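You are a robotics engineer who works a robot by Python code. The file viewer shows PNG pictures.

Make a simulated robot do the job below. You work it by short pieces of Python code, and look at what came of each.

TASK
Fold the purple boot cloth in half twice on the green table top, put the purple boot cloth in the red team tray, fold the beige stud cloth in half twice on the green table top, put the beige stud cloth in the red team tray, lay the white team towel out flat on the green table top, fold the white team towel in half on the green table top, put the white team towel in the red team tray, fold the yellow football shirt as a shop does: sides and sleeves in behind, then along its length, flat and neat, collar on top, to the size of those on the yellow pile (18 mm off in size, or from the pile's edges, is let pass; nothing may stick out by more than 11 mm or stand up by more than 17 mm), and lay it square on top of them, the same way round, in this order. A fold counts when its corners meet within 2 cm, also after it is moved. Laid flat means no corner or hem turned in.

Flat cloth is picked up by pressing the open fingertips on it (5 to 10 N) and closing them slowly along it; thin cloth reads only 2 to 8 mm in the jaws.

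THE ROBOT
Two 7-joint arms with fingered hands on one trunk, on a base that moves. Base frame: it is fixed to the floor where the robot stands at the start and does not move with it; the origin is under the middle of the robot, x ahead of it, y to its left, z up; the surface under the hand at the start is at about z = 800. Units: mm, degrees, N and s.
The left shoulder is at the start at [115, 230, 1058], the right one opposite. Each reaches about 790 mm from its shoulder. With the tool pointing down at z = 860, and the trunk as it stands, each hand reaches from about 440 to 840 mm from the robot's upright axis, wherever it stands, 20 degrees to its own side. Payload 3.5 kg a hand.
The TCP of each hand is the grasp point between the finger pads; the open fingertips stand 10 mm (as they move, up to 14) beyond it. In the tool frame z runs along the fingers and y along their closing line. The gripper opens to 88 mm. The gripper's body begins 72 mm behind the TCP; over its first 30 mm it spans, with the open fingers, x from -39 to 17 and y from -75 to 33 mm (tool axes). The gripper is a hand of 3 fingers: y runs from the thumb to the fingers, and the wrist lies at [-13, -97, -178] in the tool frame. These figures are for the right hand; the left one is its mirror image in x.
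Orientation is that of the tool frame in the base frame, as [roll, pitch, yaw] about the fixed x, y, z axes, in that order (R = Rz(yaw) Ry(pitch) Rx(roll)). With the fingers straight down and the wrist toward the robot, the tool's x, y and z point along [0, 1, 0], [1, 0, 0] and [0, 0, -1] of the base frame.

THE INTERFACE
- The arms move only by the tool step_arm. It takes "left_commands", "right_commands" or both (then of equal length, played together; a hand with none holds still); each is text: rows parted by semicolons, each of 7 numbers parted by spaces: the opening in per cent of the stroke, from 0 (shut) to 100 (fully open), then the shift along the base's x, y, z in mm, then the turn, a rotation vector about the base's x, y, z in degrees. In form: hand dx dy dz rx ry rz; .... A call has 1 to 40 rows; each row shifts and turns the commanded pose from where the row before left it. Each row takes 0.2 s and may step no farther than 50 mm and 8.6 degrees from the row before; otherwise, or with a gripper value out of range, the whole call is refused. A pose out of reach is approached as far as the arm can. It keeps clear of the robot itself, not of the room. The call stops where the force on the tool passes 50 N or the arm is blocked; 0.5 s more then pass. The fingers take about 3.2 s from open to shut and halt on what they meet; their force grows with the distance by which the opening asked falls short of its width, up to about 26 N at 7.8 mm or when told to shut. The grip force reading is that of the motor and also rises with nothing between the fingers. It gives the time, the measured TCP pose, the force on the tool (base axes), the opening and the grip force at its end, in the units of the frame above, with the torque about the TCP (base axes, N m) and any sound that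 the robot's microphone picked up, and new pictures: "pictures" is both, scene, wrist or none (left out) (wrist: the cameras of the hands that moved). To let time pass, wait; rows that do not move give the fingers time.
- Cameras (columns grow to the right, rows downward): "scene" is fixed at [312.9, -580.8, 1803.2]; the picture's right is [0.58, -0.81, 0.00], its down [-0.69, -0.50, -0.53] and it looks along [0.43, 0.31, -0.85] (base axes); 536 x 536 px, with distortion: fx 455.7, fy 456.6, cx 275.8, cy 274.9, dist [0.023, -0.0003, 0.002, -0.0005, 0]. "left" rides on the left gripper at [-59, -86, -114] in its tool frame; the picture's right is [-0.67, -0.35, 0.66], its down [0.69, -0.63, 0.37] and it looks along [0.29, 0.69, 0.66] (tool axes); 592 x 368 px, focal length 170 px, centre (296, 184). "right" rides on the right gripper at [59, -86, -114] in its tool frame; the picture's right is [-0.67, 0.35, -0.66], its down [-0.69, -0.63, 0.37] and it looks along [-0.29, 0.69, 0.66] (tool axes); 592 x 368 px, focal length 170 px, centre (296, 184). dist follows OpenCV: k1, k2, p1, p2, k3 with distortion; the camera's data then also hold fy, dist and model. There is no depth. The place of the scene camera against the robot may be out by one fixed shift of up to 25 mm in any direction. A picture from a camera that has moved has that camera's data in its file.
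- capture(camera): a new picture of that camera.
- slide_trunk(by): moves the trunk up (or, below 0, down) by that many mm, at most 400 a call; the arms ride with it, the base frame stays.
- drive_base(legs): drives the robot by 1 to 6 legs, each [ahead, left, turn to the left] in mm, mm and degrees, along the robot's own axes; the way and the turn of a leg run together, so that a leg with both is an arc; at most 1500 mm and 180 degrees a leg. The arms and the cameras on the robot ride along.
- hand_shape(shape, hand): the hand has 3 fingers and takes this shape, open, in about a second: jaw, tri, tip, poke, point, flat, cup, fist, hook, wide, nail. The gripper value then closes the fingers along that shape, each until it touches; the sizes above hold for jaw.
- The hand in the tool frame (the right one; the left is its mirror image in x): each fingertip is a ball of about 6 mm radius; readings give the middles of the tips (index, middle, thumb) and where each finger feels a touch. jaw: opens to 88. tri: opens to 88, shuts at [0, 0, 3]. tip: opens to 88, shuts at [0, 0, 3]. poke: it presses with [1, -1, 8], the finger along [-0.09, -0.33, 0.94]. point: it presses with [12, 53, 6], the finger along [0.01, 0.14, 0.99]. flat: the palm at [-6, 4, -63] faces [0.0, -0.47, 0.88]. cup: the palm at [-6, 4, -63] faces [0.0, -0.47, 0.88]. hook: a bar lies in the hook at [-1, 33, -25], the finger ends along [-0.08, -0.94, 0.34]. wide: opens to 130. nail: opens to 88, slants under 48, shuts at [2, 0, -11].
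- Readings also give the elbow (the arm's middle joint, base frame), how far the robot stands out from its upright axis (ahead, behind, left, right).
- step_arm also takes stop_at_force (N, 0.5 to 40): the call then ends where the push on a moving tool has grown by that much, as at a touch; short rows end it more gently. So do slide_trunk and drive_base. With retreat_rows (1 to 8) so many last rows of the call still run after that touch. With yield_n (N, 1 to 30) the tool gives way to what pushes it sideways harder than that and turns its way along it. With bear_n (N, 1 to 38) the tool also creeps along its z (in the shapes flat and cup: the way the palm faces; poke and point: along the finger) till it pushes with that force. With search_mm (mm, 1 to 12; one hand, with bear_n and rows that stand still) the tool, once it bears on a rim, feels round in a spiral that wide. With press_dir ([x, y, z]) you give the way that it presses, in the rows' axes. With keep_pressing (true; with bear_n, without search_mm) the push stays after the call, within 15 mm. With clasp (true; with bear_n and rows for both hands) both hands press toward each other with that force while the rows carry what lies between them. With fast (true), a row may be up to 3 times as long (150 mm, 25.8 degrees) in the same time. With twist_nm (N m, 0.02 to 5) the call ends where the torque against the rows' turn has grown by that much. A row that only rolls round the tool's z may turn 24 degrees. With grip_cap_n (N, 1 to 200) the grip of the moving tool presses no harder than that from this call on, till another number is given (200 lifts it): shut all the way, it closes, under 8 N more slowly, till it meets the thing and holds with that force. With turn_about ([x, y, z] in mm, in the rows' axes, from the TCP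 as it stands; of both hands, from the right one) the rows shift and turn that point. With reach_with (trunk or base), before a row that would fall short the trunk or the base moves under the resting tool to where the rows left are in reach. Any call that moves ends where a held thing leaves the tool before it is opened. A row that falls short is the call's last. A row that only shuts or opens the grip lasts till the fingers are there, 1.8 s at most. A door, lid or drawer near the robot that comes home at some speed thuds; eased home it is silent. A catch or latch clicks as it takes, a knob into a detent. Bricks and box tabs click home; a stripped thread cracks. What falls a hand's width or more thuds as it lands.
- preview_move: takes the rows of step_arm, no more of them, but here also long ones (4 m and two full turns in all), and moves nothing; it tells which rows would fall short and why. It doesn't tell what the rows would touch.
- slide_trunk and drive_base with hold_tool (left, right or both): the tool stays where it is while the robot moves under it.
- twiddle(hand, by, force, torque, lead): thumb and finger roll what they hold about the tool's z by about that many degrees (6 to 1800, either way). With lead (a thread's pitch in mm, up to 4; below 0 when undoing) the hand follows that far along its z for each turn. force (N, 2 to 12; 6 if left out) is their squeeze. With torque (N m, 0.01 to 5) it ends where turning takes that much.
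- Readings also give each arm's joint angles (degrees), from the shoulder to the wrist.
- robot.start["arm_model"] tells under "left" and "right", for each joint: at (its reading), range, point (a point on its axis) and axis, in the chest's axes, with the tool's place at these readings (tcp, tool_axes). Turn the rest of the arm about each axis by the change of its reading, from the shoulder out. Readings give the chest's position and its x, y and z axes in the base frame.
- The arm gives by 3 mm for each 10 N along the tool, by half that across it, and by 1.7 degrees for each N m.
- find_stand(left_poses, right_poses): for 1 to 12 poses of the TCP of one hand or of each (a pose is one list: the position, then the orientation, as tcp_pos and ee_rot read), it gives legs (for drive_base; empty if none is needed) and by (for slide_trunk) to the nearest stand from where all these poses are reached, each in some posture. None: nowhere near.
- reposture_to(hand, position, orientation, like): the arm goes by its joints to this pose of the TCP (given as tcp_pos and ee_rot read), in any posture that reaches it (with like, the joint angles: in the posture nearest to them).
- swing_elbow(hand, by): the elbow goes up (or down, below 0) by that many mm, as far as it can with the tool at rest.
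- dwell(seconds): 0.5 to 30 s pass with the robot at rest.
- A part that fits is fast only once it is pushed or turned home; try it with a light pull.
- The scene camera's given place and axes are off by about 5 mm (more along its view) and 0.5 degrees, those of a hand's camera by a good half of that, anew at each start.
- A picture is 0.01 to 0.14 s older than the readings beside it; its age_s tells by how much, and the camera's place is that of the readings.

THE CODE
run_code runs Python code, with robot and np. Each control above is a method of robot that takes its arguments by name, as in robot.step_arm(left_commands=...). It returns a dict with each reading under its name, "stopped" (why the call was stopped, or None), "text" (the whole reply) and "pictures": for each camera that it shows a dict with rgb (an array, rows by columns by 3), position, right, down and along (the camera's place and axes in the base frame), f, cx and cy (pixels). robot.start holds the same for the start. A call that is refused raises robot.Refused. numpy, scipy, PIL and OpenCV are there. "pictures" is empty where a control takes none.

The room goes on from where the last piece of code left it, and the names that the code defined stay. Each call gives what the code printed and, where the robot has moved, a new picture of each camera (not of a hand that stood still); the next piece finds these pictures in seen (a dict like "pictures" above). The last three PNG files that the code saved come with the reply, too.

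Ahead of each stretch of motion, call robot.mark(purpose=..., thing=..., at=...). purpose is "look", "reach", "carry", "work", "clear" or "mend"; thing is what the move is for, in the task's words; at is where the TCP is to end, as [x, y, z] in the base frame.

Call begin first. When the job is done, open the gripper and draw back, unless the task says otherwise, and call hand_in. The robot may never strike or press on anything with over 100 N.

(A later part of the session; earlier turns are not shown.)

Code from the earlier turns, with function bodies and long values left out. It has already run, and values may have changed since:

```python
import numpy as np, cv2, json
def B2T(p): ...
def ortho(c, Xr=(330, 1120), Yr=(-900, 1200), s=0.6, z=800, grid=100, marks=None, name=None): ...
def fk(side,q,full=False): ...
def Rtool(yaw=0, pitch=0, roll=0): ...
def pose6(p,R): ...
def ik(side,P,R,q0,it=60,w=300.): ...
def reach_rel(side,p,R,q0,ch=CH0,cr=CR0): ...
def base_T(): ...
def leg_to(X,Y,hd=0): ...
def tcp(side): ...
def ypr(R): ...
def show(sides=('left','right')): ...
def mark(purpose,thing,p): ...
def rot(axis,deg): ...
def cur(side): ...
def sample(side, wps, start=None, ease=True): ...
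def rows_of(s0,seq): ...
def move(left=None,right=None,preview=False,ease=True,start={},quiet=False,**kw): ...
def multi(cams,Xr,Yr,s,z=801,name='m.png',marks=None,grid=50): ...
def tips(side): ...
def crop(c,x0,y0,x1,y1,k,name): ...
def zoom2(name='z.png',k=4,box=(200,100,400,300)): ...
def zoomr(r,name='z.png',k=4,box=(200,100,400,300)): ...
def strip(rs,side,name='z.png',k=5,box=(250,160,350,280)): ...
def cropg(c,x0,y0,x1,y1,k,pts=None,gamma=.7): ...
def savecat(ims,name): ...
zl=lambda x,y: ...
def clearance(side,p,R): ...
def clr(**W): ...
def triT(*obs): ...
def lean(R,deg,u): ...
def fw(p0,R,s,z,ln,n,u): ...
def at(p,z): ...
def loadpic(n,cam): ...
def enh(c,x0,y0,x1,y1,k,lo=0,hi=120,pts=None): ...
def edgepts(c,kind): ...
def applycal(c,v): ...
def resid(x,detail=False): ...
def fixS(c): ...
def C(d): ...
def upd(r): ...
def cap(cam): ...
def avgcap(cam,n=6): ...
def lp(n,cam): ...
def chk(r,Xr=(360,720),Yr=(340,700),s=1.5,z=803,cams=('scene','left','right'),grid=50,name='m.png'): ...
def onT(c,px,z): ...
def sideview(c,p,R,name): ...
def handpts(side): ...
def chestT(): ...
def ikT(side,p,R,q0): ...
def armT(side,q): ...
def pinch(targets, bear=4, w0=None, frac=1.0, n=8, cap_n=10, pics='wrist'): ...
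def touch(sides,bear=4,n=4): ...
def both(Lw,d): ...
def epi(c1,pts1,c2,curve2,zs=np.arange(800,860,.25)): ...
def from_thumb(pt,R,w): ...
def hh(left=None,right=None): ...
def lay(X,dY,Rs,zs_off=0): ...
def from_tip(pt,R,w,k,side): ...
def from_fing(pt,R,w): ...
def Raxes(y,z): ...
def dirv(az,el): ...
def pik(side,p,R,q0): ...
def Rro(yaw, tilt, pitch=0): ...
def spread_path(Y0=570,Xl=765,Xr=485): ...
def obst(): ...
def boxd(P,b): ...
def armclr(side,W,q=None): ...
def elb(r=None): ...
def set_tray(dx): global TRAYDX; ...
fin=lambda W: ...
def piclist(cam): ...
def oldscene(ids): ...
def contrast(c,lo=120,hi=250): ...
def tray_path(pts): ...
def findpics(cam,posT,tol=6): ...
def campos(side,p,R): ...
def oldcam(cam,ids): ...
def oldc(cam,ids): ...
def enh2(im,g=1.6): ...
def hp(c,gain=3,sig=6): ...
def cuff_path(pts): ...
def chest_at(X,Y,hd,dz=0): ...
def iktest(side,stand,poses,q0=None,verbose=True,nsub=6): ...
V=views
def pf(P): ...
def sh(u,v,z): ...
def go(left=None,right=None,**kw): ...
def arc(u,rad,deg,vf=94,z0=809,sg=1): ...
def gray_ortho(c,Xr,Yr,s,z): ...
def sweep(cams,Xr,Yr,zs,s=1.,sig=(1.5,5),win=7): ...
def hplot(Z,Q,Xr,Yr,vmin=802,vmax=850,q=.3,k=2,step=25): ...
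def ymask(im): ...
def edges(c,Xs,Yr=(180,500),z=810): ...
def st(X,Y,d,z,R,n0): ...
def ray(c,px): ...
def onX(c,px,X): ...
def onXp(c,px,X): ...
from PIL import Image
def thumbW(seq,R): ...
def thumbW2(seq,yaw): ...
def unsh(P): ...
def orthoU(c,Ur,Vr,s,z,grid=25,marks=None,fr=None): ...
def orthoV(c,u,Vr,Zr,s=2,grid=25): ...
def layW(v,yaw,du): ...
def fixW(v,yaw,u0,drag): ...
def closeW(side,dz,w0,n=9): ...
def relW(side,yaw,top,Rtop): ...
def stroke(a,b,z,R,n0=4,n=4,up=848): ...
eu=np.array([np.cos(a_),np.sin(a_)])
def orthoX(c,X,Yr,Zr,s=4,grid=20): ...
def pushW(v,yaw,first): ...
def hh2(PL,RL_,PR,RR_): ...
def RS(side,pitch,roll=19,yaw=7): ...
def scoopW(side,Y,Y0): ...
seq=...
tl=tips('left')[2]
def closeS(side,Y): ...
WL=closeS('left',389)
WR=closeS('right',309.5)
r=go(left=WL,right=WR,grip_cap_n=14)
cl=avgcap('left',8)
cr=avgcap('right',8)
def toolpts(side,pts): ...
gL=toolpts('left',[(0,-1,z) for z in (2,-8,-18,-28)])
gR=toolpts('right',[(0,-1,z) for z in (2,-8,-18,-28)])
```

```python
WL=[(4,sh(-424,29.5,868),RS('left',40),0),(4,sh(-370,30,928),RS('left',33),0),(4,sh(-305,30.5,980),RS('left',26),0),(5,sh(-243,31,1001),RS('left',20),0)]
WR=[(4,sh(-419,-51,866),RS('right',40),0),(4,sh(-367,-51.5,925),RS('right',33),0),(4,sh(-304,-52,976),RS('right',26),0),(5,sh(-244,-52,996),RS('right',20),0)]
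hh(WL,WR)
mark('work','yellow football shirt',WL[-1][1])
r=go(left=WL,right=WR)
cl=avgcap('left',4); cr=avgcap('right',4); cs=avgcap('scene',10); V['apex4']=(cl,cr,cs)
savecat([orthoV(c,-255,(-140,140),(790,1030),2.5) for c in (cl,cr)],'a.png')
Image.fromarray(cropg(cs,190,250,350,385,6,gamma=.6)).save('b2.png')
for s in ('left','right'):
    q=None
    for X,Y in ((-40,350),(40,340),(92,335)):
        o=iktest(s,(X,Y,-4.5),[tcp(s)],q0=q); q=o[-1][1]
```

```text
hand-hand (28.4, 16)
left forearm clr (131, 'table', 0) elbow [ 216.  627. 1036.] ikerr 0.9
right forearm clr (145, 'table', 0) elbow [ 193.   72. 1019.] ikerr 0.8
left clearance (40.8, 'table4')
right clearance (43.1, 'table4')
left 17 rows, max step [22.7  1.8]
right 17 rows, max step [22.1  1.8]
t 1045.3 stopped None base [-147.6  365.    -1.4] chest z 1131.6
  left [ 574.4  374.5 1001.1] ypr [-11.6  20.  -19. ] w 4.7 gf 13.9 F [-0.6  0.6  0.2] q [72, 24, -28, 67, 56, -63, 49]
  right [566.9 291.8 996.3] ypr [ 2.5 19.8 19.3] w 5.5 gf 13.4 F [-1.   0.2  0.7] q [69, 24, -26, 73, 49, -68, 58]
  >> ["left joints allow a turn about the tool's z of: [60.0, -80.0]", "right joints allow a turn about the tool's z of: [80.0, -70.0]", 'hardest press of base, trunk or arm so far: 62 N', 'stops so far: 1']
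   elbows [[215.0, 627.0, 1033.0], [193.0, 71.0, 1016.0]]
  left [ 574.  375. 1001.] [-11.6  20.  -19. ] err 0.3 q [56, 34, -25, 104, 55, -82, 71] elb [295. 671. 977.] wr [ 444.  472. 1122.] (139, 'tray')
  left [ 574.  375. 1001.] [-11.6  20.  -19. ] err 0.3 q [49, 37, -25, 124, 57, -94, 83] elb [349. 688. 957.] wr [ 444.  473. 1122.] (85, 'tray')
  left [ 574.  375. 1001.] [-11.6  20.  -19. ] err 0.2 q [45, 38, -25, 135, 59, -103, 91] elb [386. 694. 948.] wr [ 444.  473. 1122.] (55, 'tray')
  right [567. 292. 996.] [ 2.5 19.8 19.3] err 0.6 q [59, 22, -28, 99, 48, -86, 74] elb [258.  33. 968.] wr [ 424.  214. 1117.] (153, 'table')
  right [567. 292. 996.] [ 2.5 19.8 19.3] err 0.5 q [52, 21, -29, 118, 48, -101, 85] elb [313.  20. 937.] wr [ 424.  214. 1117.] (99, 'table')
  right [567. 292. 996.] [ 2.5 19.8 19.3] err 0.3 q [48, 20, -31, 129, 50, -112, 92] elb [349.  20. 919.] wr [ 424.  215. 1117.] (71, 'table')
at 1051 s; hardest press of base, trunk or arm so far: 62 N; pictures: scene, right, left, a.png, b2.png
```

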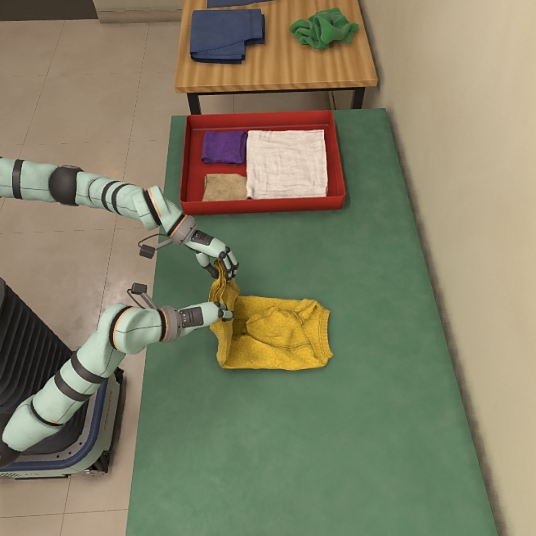

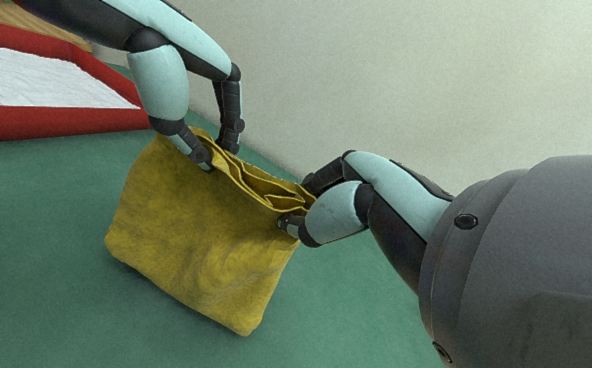

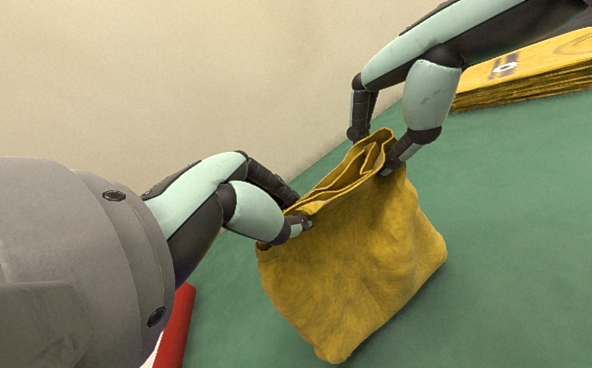

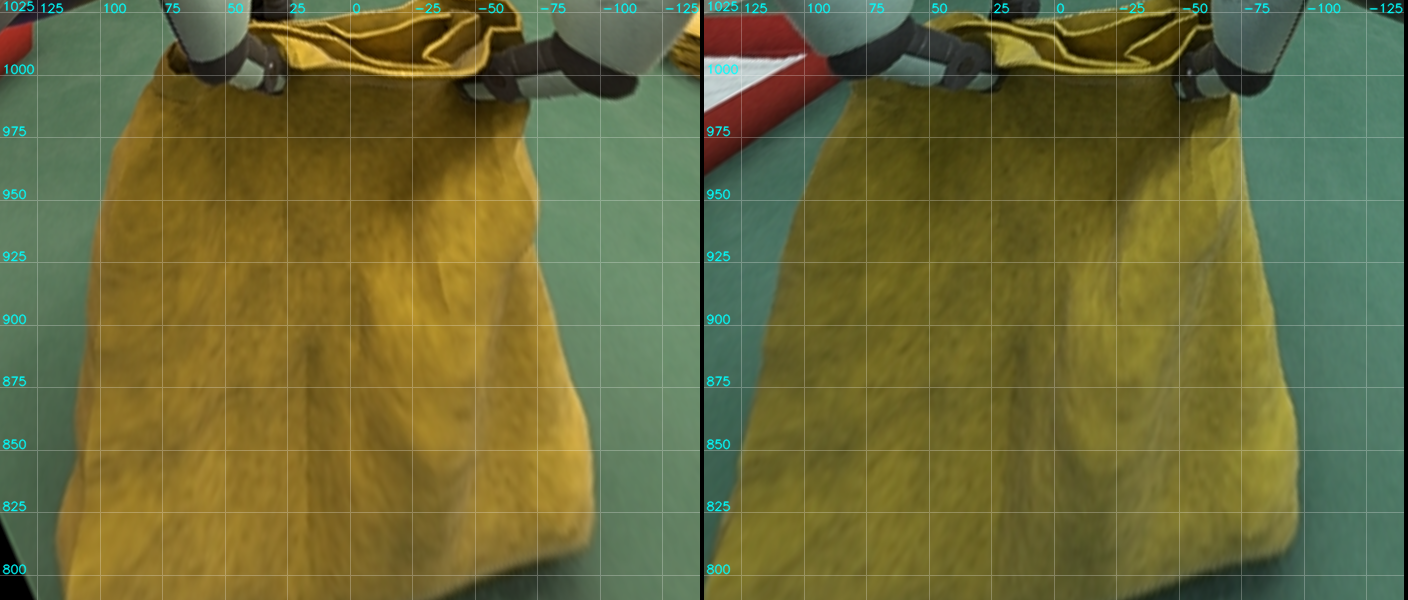

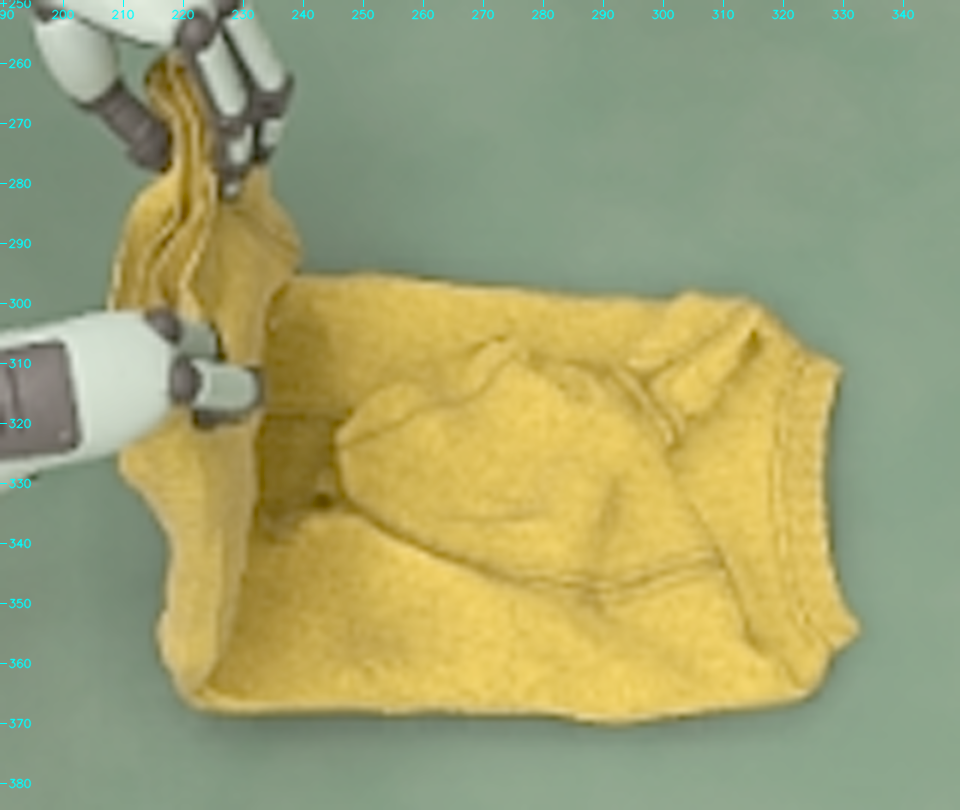

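```python
for nm,a,b in (('L corner',(333,362),(105,240)),('R corner',(447,256),(246,335))):
    P,res=triT((cl,a),(cr,b)); print(nm,P,unsh(P),res)
for z in (812,):
    print(z,[unsh(onT(cl,p,z)) for p in ((345,361),(375,330),(410,293),(440,266))],[unsh(onT(cr,p,z)) for p in ((112,255),(150,283),(195,312),(238,334))])
r=robot.drive_base(legs=[leg_to(88,335,-4.5)],hold_tool='both'); upd(r); show(); elb(r)
print(unsh(tcp('left')[0]),unsh(tcp('right')[0]))
cl=avgcap('left',4); cr=avgcap('right',4); cs=avgcap('scene',10); V['apex5']=(cl,cr,cs)
for nm,a,b in (('L corner',(333,362),(105,240)),):
    pass
Image.fromarray(orthoU(cs,(-300,20),(-130,150),3,808)).save('b2.png')
```

```text
L corner [535.5, 434.5, 868.4] (-285.9, 87.3) [[-0.6, -1.3], [-1.1, 0.7]]
R corner [551.9, 249.0, 816.6] (-255.0, -96.3) [[-0.4, -0.3], [-0.3, 0.5]]
812 [(-272.3, 88.5), (-267.2, 38.4), (-260.0, -25.9), (-257.4, -80.6)] [(-271.3, 99.4), (-270.0, 39.1), (-265.5, -27.2), (-256.7, -87.4)]
t 1058.7 stopped None base [ 82.4 327.1  -4.9] chest z 1131.6
  left [ 572.9  374.4 1000.7] ypr [-11.5  20.  -18.8] w 4.7 gf 13.6 F [-1.7 -1.5  0.2] q [45, 39, -25, 135, 59, -103, 92]
  right [565.2 290.9 996.9] ypr [ 2.5 19.6 19. ] w 5.5 gf 13.9 F [0.2 1.2 0. ] q [49, 19, -31, 128, 50, -113, 93]
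   elbows [[381.0, 695.0, 953.0], [346.0, 21.0, 922.0]]
(-243.8, 30.4) (-245.0, -53.5)
at 1062 s; hardest press of base, trunk or arm so far: 62 N; pictures: scene, b2.png
```

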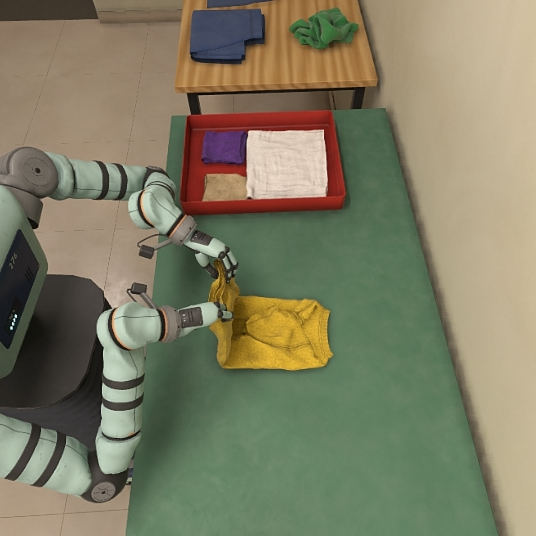

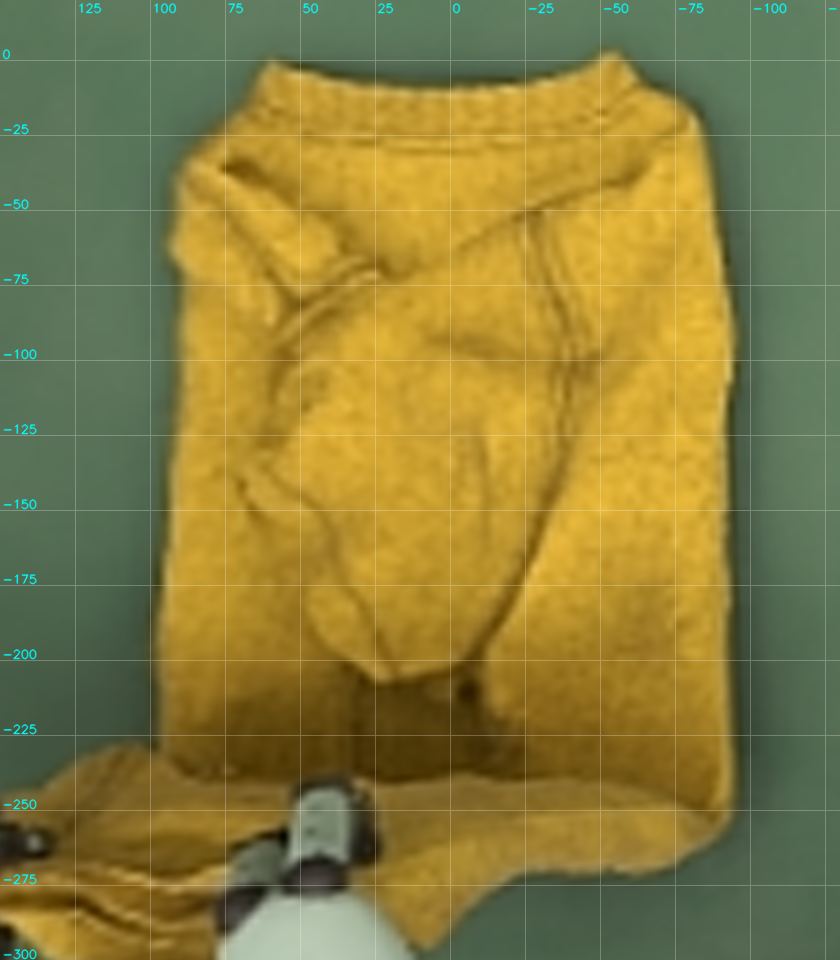

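```python
WL=[(4,sh(-173,30,985),RS('left',13),0),(5,sh(-106,30,923),RS('left',5),0),(5,sh(-75,30,864),RS('left',0),0)]
WR=[(4,sh(-177,-53,975),RS('right',13),0),(5,sh(-113,-53,917),RS('right',5),0),(5,sh(-82,-53,862),RS('right',0),0)]
c=hh(WL,WR)
mark('work','yellow football shirt',WL[-1][1])
if c>5:
    r=go(left=WL,right=WR)
    cl=avgcap('left',6); cr=avgcap('right',6); cs=avgcap('scene',8); V['prelay3']=(cl,cr,cs)
    savecat([orthoU(c,(-280,20),(-140,140),2,826) for c in (cs,cl,cr)],'a.png')
    Z,Q=sweep([cl,cr],(560,790),(220,460),np.arange(802,870,1.),s=2,sig=(1.2,5),win=9)
    Image.fromarray(hplot(Z,Q,(560,790),(220,460),vmax=860,k=3,step=15)).save('b2.png')
```

```text
hand-hand (19.3, 13)
left forearm clr (62, 'tray', 0) elbow [431. 614. 973.] ikerr 1.0
right forearm clr (78, 'table', 0) elbow [393.  57. 971.] ikerr 0.9
left clearance (75.9, 'table5')
right clearance (73.9, 'table5')
left 14 rows, max step [23.9  1.7]
right 14 rows, max step [23.5  1.6]
t 1065.1 stopped None base [ 82.4 327.1  -4.9] chest z 1131.6
  left [740.9 360.7 863.7] ypr [-11.5  -0.  -18.9] w 4.3 gf 14.0 F [-1.6 -0.4  2.5] q [58, 27, -30, 75, 64, -76, 58]
  right [728.1 278.7 861.9] ypr [ 2.6 -0.  18.8] w 5.5 gf 13.7 F [0.1 0.9 1.8] q [62, 15, -29, 70, 54, -78, 62]
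  >> ["left joints allow a turn about the tool's z of: [70.0, -90.0]", "right joints allow a turn about the tool's z of: [70.0, -70.0]", 'hardest press of base, trunk or arm so far: 62 N', 'stops so far: 1']
   elbows [[430.0, 616.0, 974.0], [392.0, 56.0, 969.0]]
at 1065 s; hardest press of base, trunk or arm so far: 62 N; pictures: scene, right, left, a.png, b2.png
```

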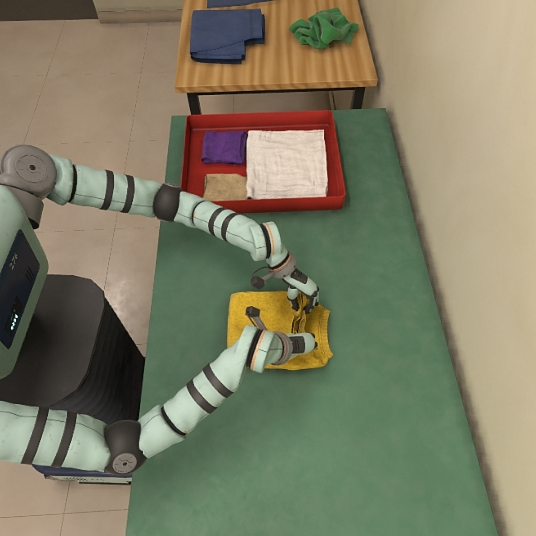

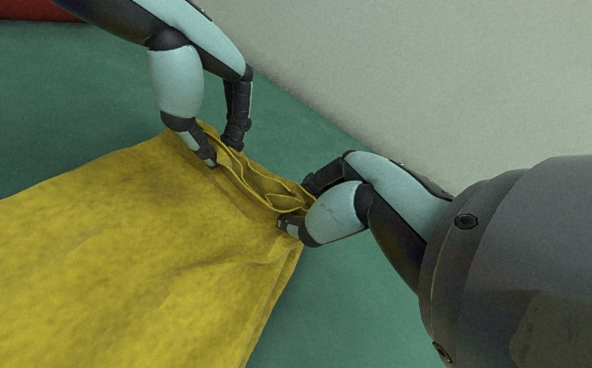

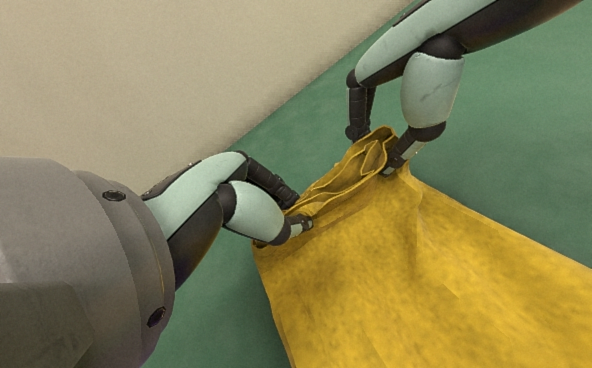

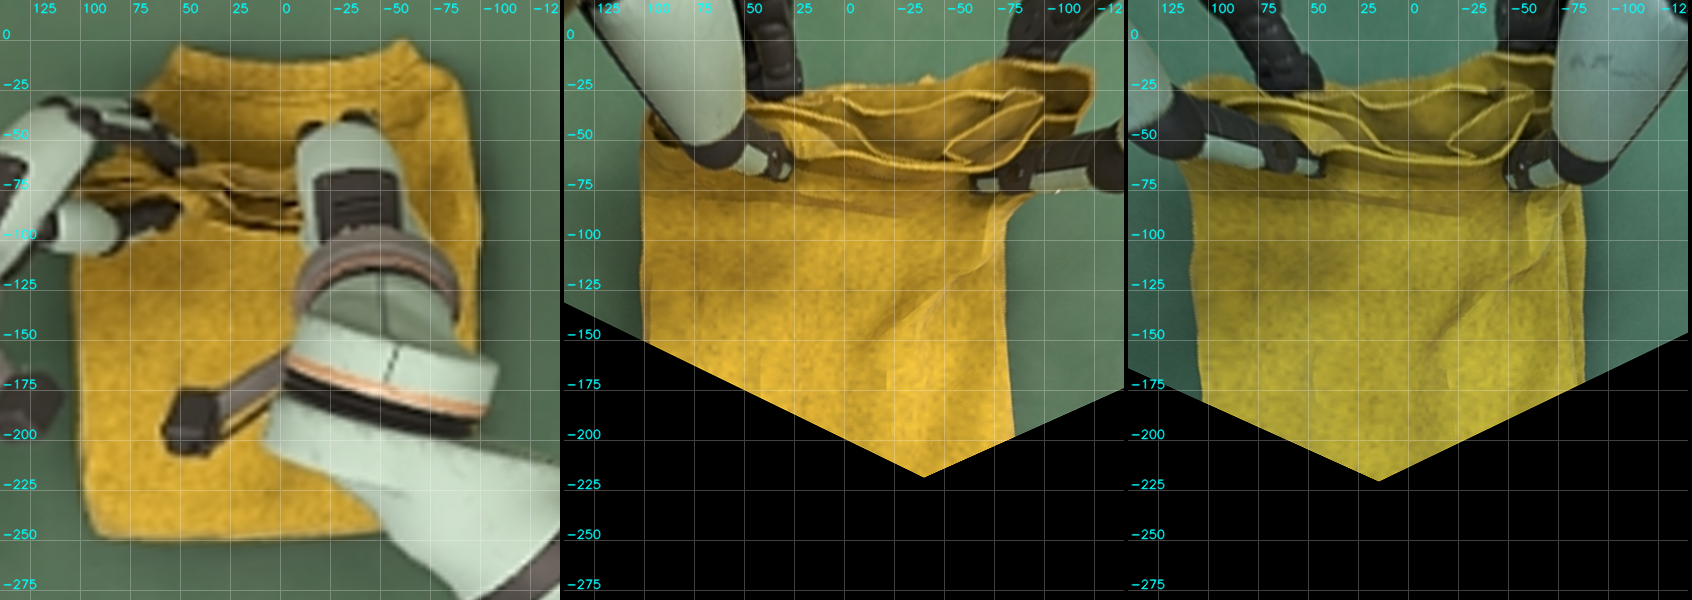

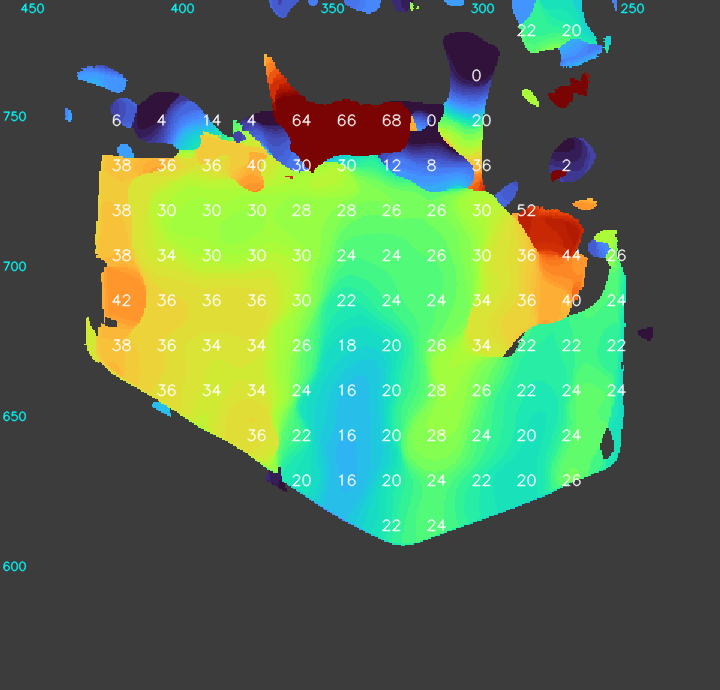

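```python
def lay2(side,u,v):
    R1=RS(side,-14); p1=sh(u+5,v+1.5,836); th=p1+R1@np.array([0,-9,2.8]); R2=RS(side,-8)
    f=np.r_[eu,0]
    return [(4,sh(u-30,v-1,922),RS(side,4),0),(5,sh(u,v,864),RS(side,-2),0),(4,p1,R1,0),(4,from_thumb(th+3*f-[0,0,2],R2,26),R2,(5,26)),(3,from_thumb(th+16*f-[0,0,5],R2,34),R2,(26,34))]
WL=lay2('left',-67,22); WR=lay2('right',-74,-61)
WL+=[(6,sh(-45,62,880),Rtool(-13,0,-8),(34,50))]; WR+=[(6,sh(-45,-66,880),Rtool(4,0,8),(34,50))]
c=hh(WL,WR)
r=move(left=WL,right=WR,preview=True)
if c>3 and 'every row is in reach' in r['text']:
    mark('work','yellow football shirt',WL[2][1])
    r=go(left=WL,right=WR)
    cl=avgcap('left',6); cr=avgcap('right',6); cs=avgcap('scene',8); V['laid3']=(cl,cr,cs)
    savecat([orthoU(c,(-280,20),(-140,140),2,822) for c in (cs,cl,cr)],'a.png')
    Z,Q=sweep([cl,cr],(600,830),(220,460),np.arange(800,860,1.),s=2,sig=(1.2,5),win=9)
    Image.fromarray(hplot(Z,Q,(600,830),(220,460),vmax=850,k=3,step=15)).save('b2.png')
```

```text
hand-hand (8.4, 20)
left 26 rows, max step [21.6  3. ]
right 26 rows, max step [22.3  3. ]
every row is in reach
left fingertips at the last pose, as now bent (base frame): [[786.0, -370.0, 878.0], [797.0, -364.0, 876.0], [783.0, -356.0, 879.0]]
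right fingertips at the last pose, as now bent (base frame): [[688.0, -435.0, 878.0], [678.0, -445.0, 877.0], [676.0, -428.0, 880.0]]
left forearm clr (98, 'tray', 3) elbow [ 452.  606. 1007.] ikerr 0.9
right forearm clr (117, 'table', 1) elbow [ 421.   81. 1015.] ikerr 1.0
left clearance (37.0, 'table5')
right clearance (37.0, 'table5')
left 26 rows, max step [21.6  3. ]
right 26 rows, max step [22.3  3. ]
t 1071.4 stopped None base [ 82.4 327.1  -4.9] chest z 1131.2
  left [774.3 390.2 879.4] ypr [-12.9  -0.1  -8.3] w 49.9 gf 0.0 F [-0.3  0.6  0.7] q [66, 28, -32, 67, 63, -80, 52]
  right [763.5 261.9 880.4] ypr [ 3.8 -0.   8.2] w 49.1 gf 0.1 F [0.8 1.2 0.8] q [72, 14, -33, 57, 54, -80, 57]
  >> ["left joints allow a turn about the tool's z of: [60.0, -70.0]", "right joints allow a turn about the tool's z of: [50.0, -50.0]", 'hardest press of base, trunk or arm so far: 62 N', 'stops so far: 1']
   elbows [[449.0, 606.0, 1005.0], [419.0, 76.0, 1014.0]]
at 1071 s; hardest press of base, trunk or arm so far: 62 N; pictures: scene, right, left, a.png, b2.png
```

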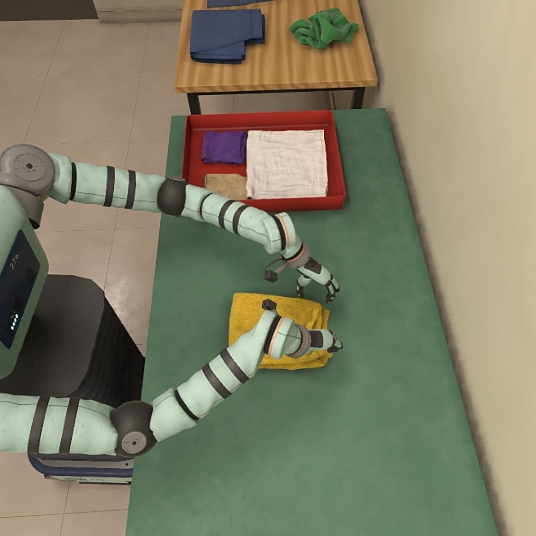

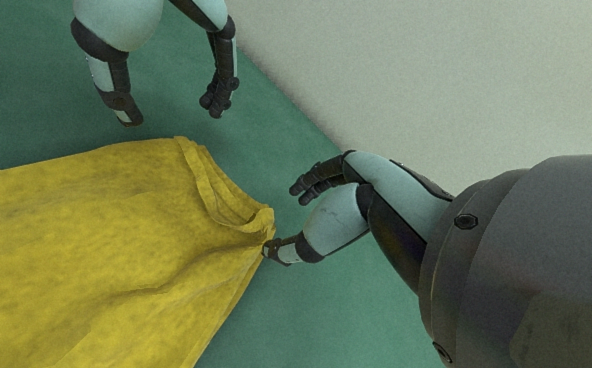

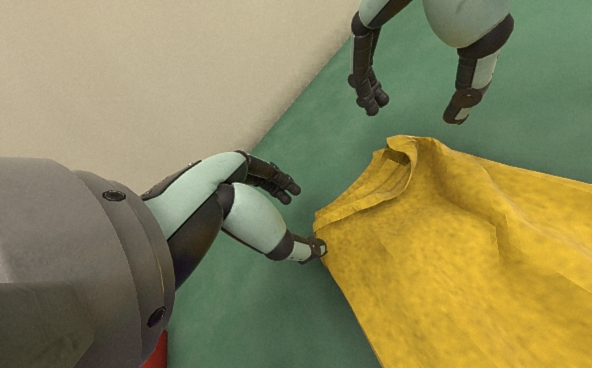

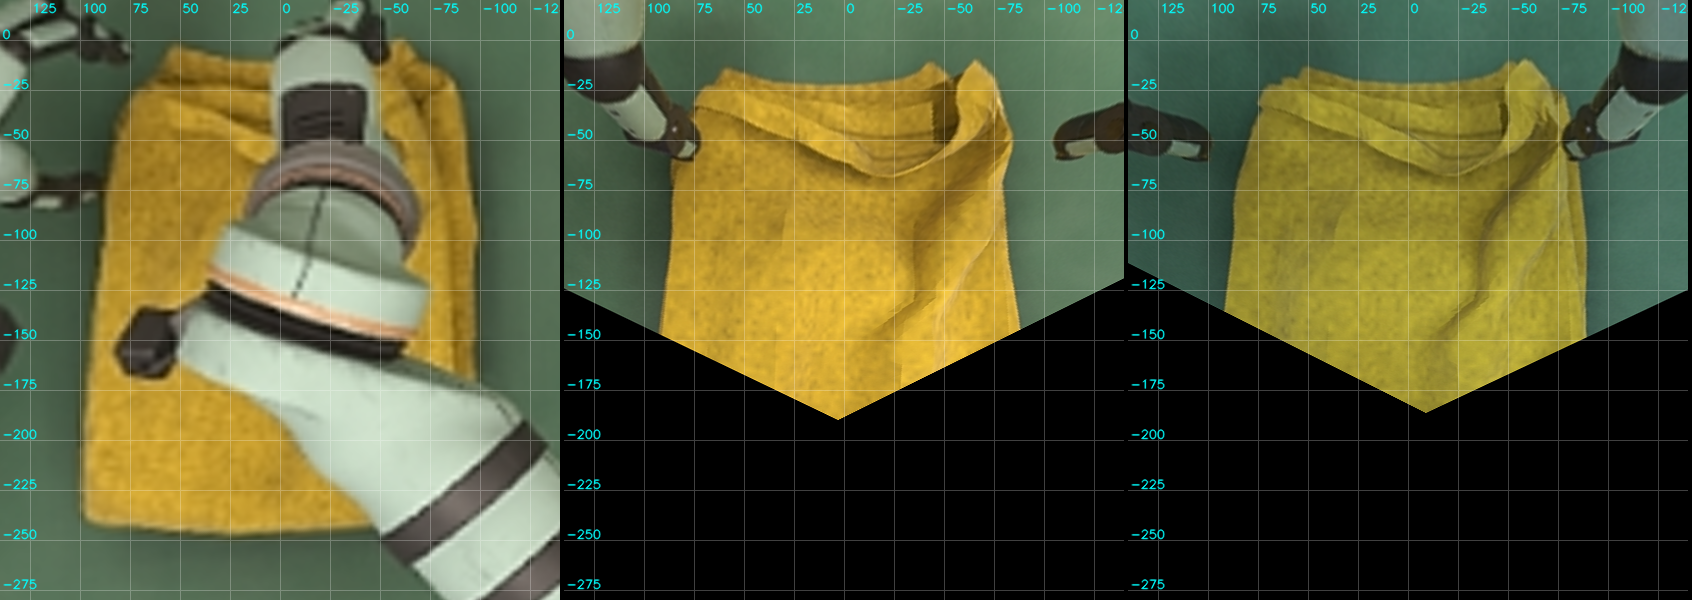

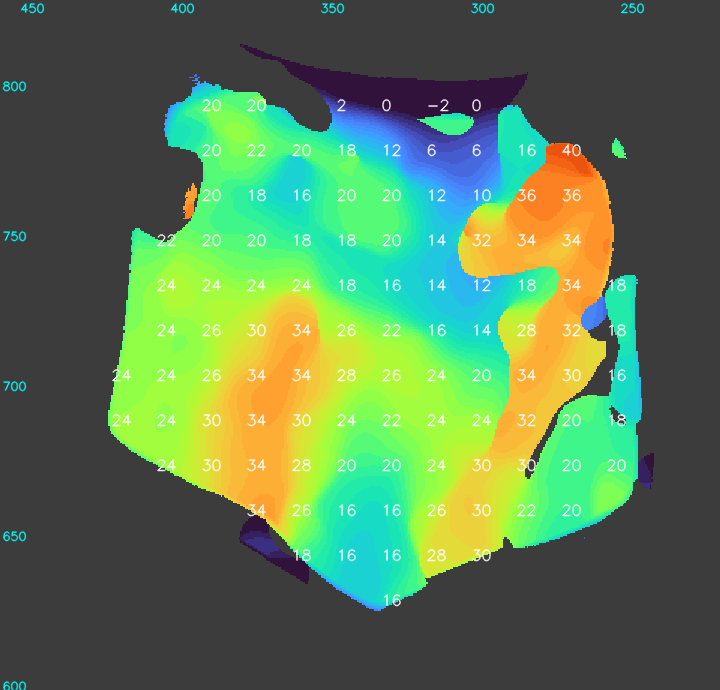

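```python
show()
cl=avgcap('left',10); cr=avgcap('right',10); cs=avgcap('scene',12); V['laid3']=(cl,cr,cs)
savecat([orthoU(c,(-150,20),(-110,110),3.6,826,grid=20) for c in (cl,cr)],'a.png')
savecat([cropg(cl,290,115,500,300,4),cropg(cr,100,115,300,320,4)],'b2.png')
Image.fromarray(orthoU(cs,(-270,25),(-125,125),3,812)).save('c2.png')
```

```text
t 1071.4 stopped None base [ 82.4 327.1  -4.9] chest z 1131.2
  left [774.3 390.2 879.4] ypr [-12.9  -0.1  -8.3] w 49.9 gf 0.0 F [-0.3  0.6  0.7] q [66, 28, -32, 67, 63, -80, 52]
  right [763.5 261.9 880.4] ypr [ 3.8 -0.   8.2] w 49.1 gf 0.1 F [0.8 1.2 0.8] q [72, 14, -33, 57, 54, -80, 57]
at 1071 s; hardest press of base, trunk or arm so far: 62 N; pictures: a.png, b2.png, c2.png
```

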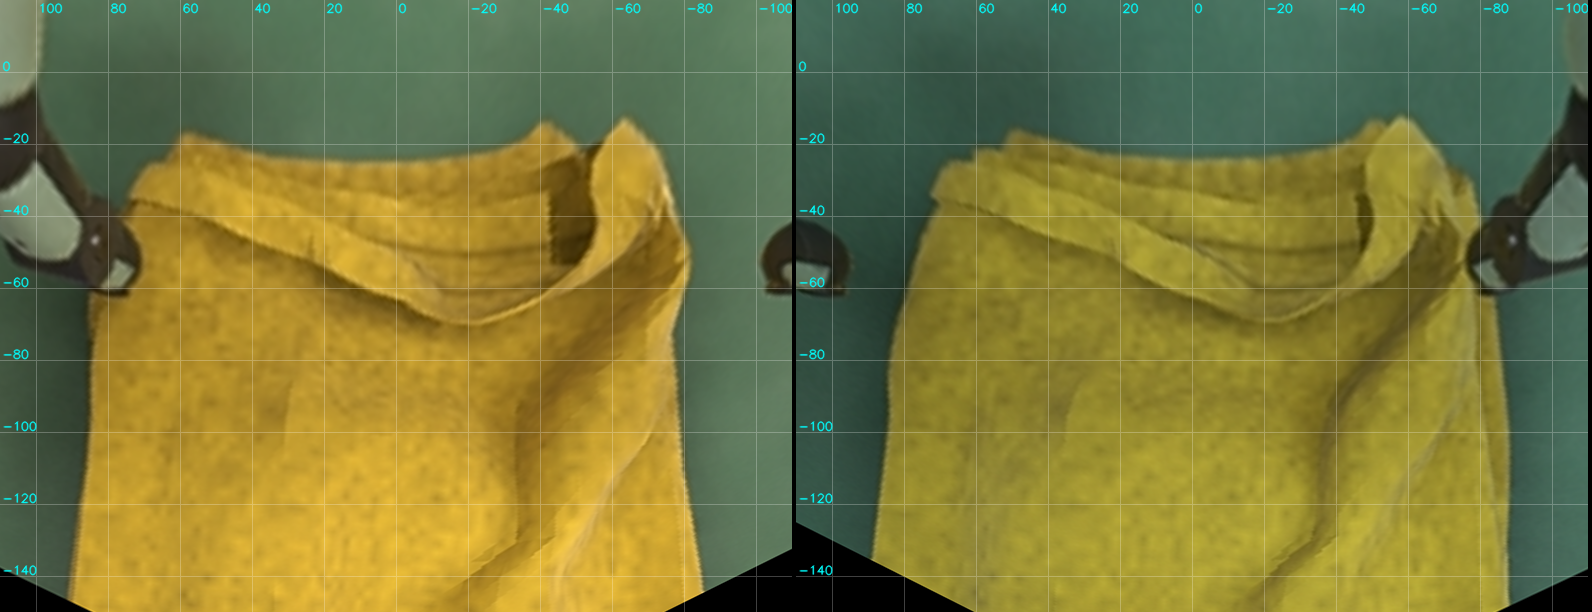

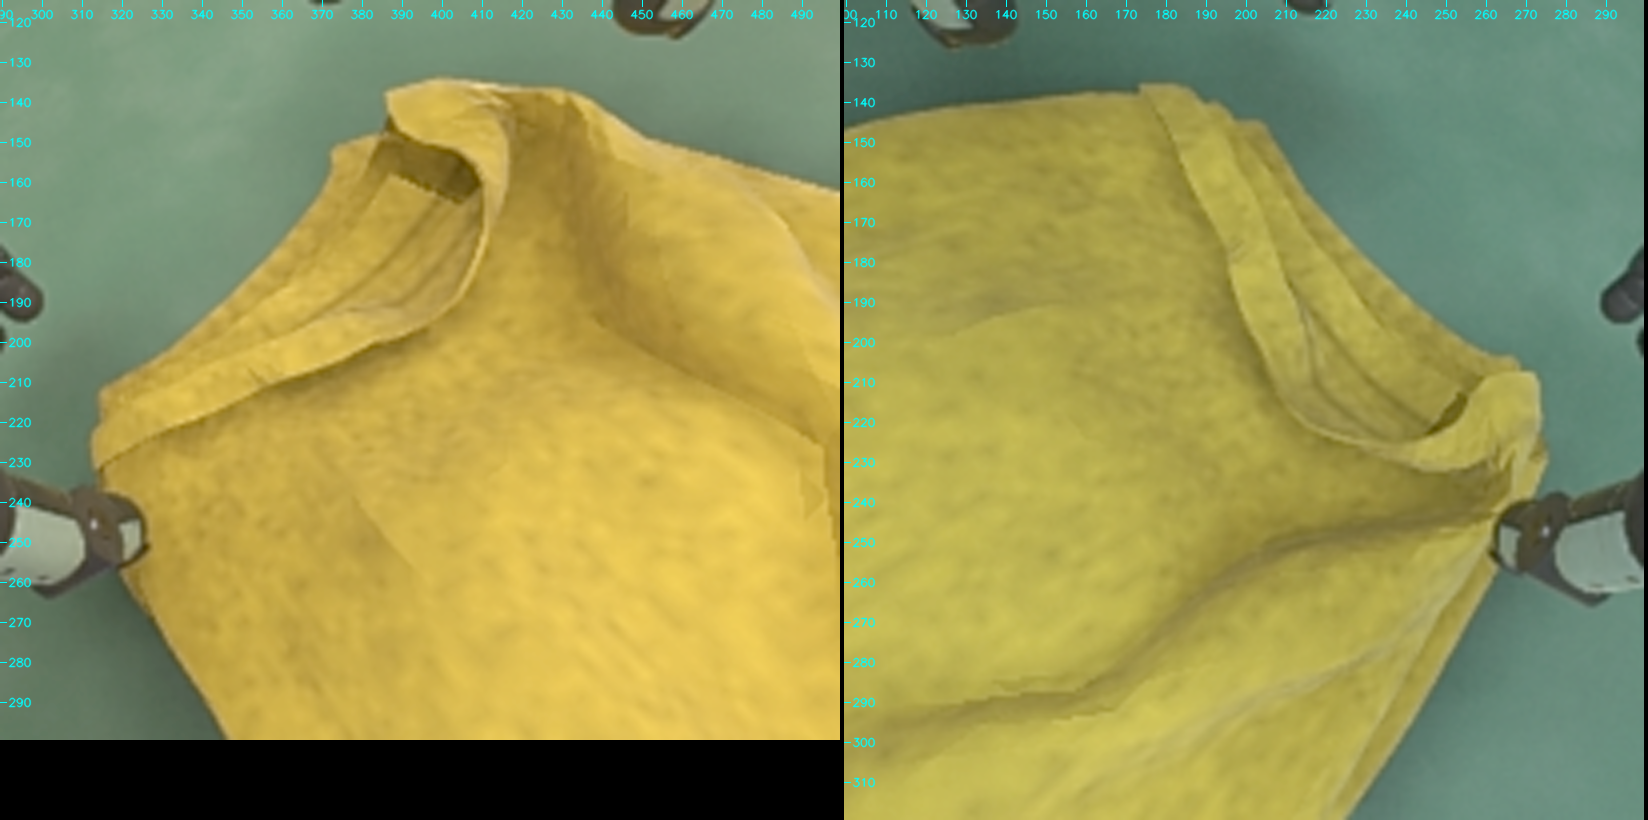

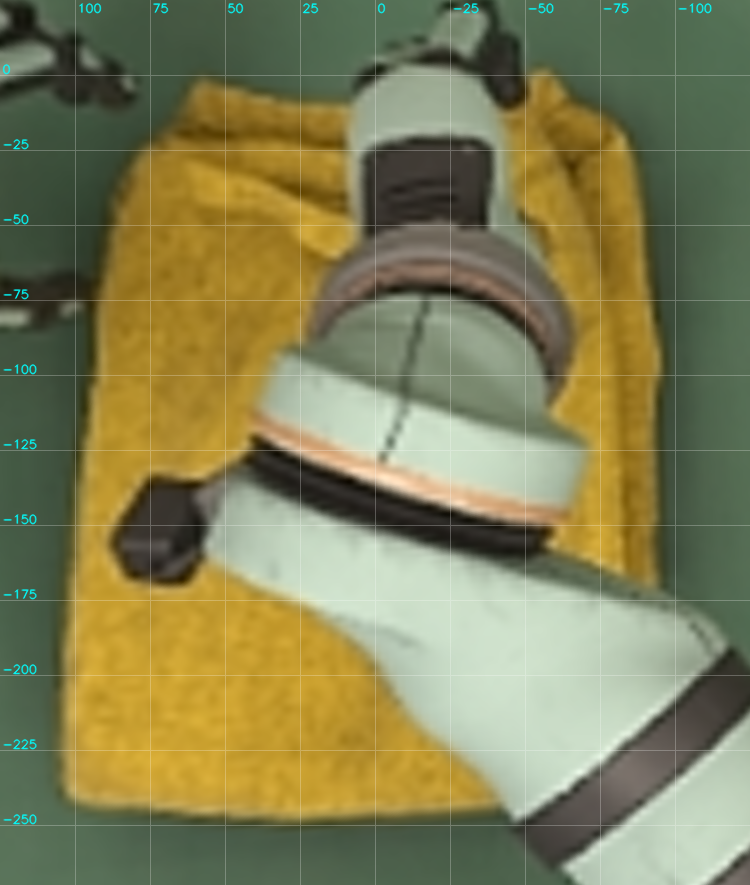

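```python
RLp=Rtool(-17,4,-14); RRp=Rtool(8,4,14)
WL=[(9,sh(-150,44,856),RLp,(50,0)),(3,sh(-150,44,815.5),RLp,0),(9,None,None,0),(2,sh(-146,44,845),RLp,0),(2,sh(-112,48,845),RLp,0),(3,sh(-108,48,815.5),RLp,0),(9,None,None,0),(3,sh(-100,55,860),RLp,0)]
WR=[(9,sh(-72,-46,858),RRp,(50,0)),(3,sh(-72,-46,819.5),RRp,0),(6,sh(-78,-80,819.5),RRp,0),(2,sh(-80,-78,850),RRp,0),(4,sh(-122,-30,850),RRp,0),(4,sh(-124,-30,819.5),RRp,0),(9,sh(-136,-84,819.5),RRp,0),(3,sh(-120,-75,860),RRp,0)]
c=hh(WL,WR)
print(sum(w[0] for w in WL),sum(w[0] for w in WR))
```

```text
hand-hand (11.6, 23)
40 40
at 1071 s; hardest press of base, trunk or arm so far: 62 N; pictures: none, as the robot has not moved
```

```python
import inspect,time
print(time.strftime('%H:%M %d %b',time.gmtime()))
for s in ('left','right'):
    print(s,np.round(tcp(s),1) if not isinstance(tcp(s),tuple) else tcp(s))
for W in (WL,WR):
    for w in W: print(w[0],np.round(w[1],1),np.round(unsh(w[1]),1) if True else '',w[3])
    print()
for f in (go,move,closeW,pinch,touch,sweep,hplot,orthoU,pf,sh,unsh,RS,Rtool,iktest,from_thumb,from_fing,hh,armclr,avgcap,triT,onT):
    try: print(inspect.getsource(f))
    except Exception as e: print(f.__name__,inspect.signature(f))
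```

```text
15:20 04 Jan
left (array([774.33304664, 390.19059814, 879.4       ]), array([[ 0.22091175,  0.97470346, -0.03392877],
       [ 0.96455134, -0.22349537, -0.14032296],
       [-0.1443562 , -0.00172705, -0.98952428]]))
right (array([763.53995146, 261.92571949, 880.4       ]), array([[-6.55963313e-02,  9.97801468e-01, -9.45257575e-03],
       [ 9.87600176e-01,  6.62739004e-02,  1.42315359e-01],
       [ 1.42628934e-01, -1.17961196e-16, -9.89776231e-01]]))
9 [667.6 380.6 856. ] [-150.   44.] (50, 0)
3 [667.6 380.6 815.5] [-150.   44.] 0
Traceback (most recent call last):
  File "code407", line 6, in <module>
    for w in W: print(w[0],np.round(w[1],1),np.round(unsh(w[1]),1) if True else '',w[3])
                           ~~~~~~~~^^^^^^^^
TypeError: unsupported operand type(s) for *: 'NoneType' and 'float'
at 1071 s; hardest press of base, trunk or arm so far: 62 N; pictures: none, as the robot has not moved
```

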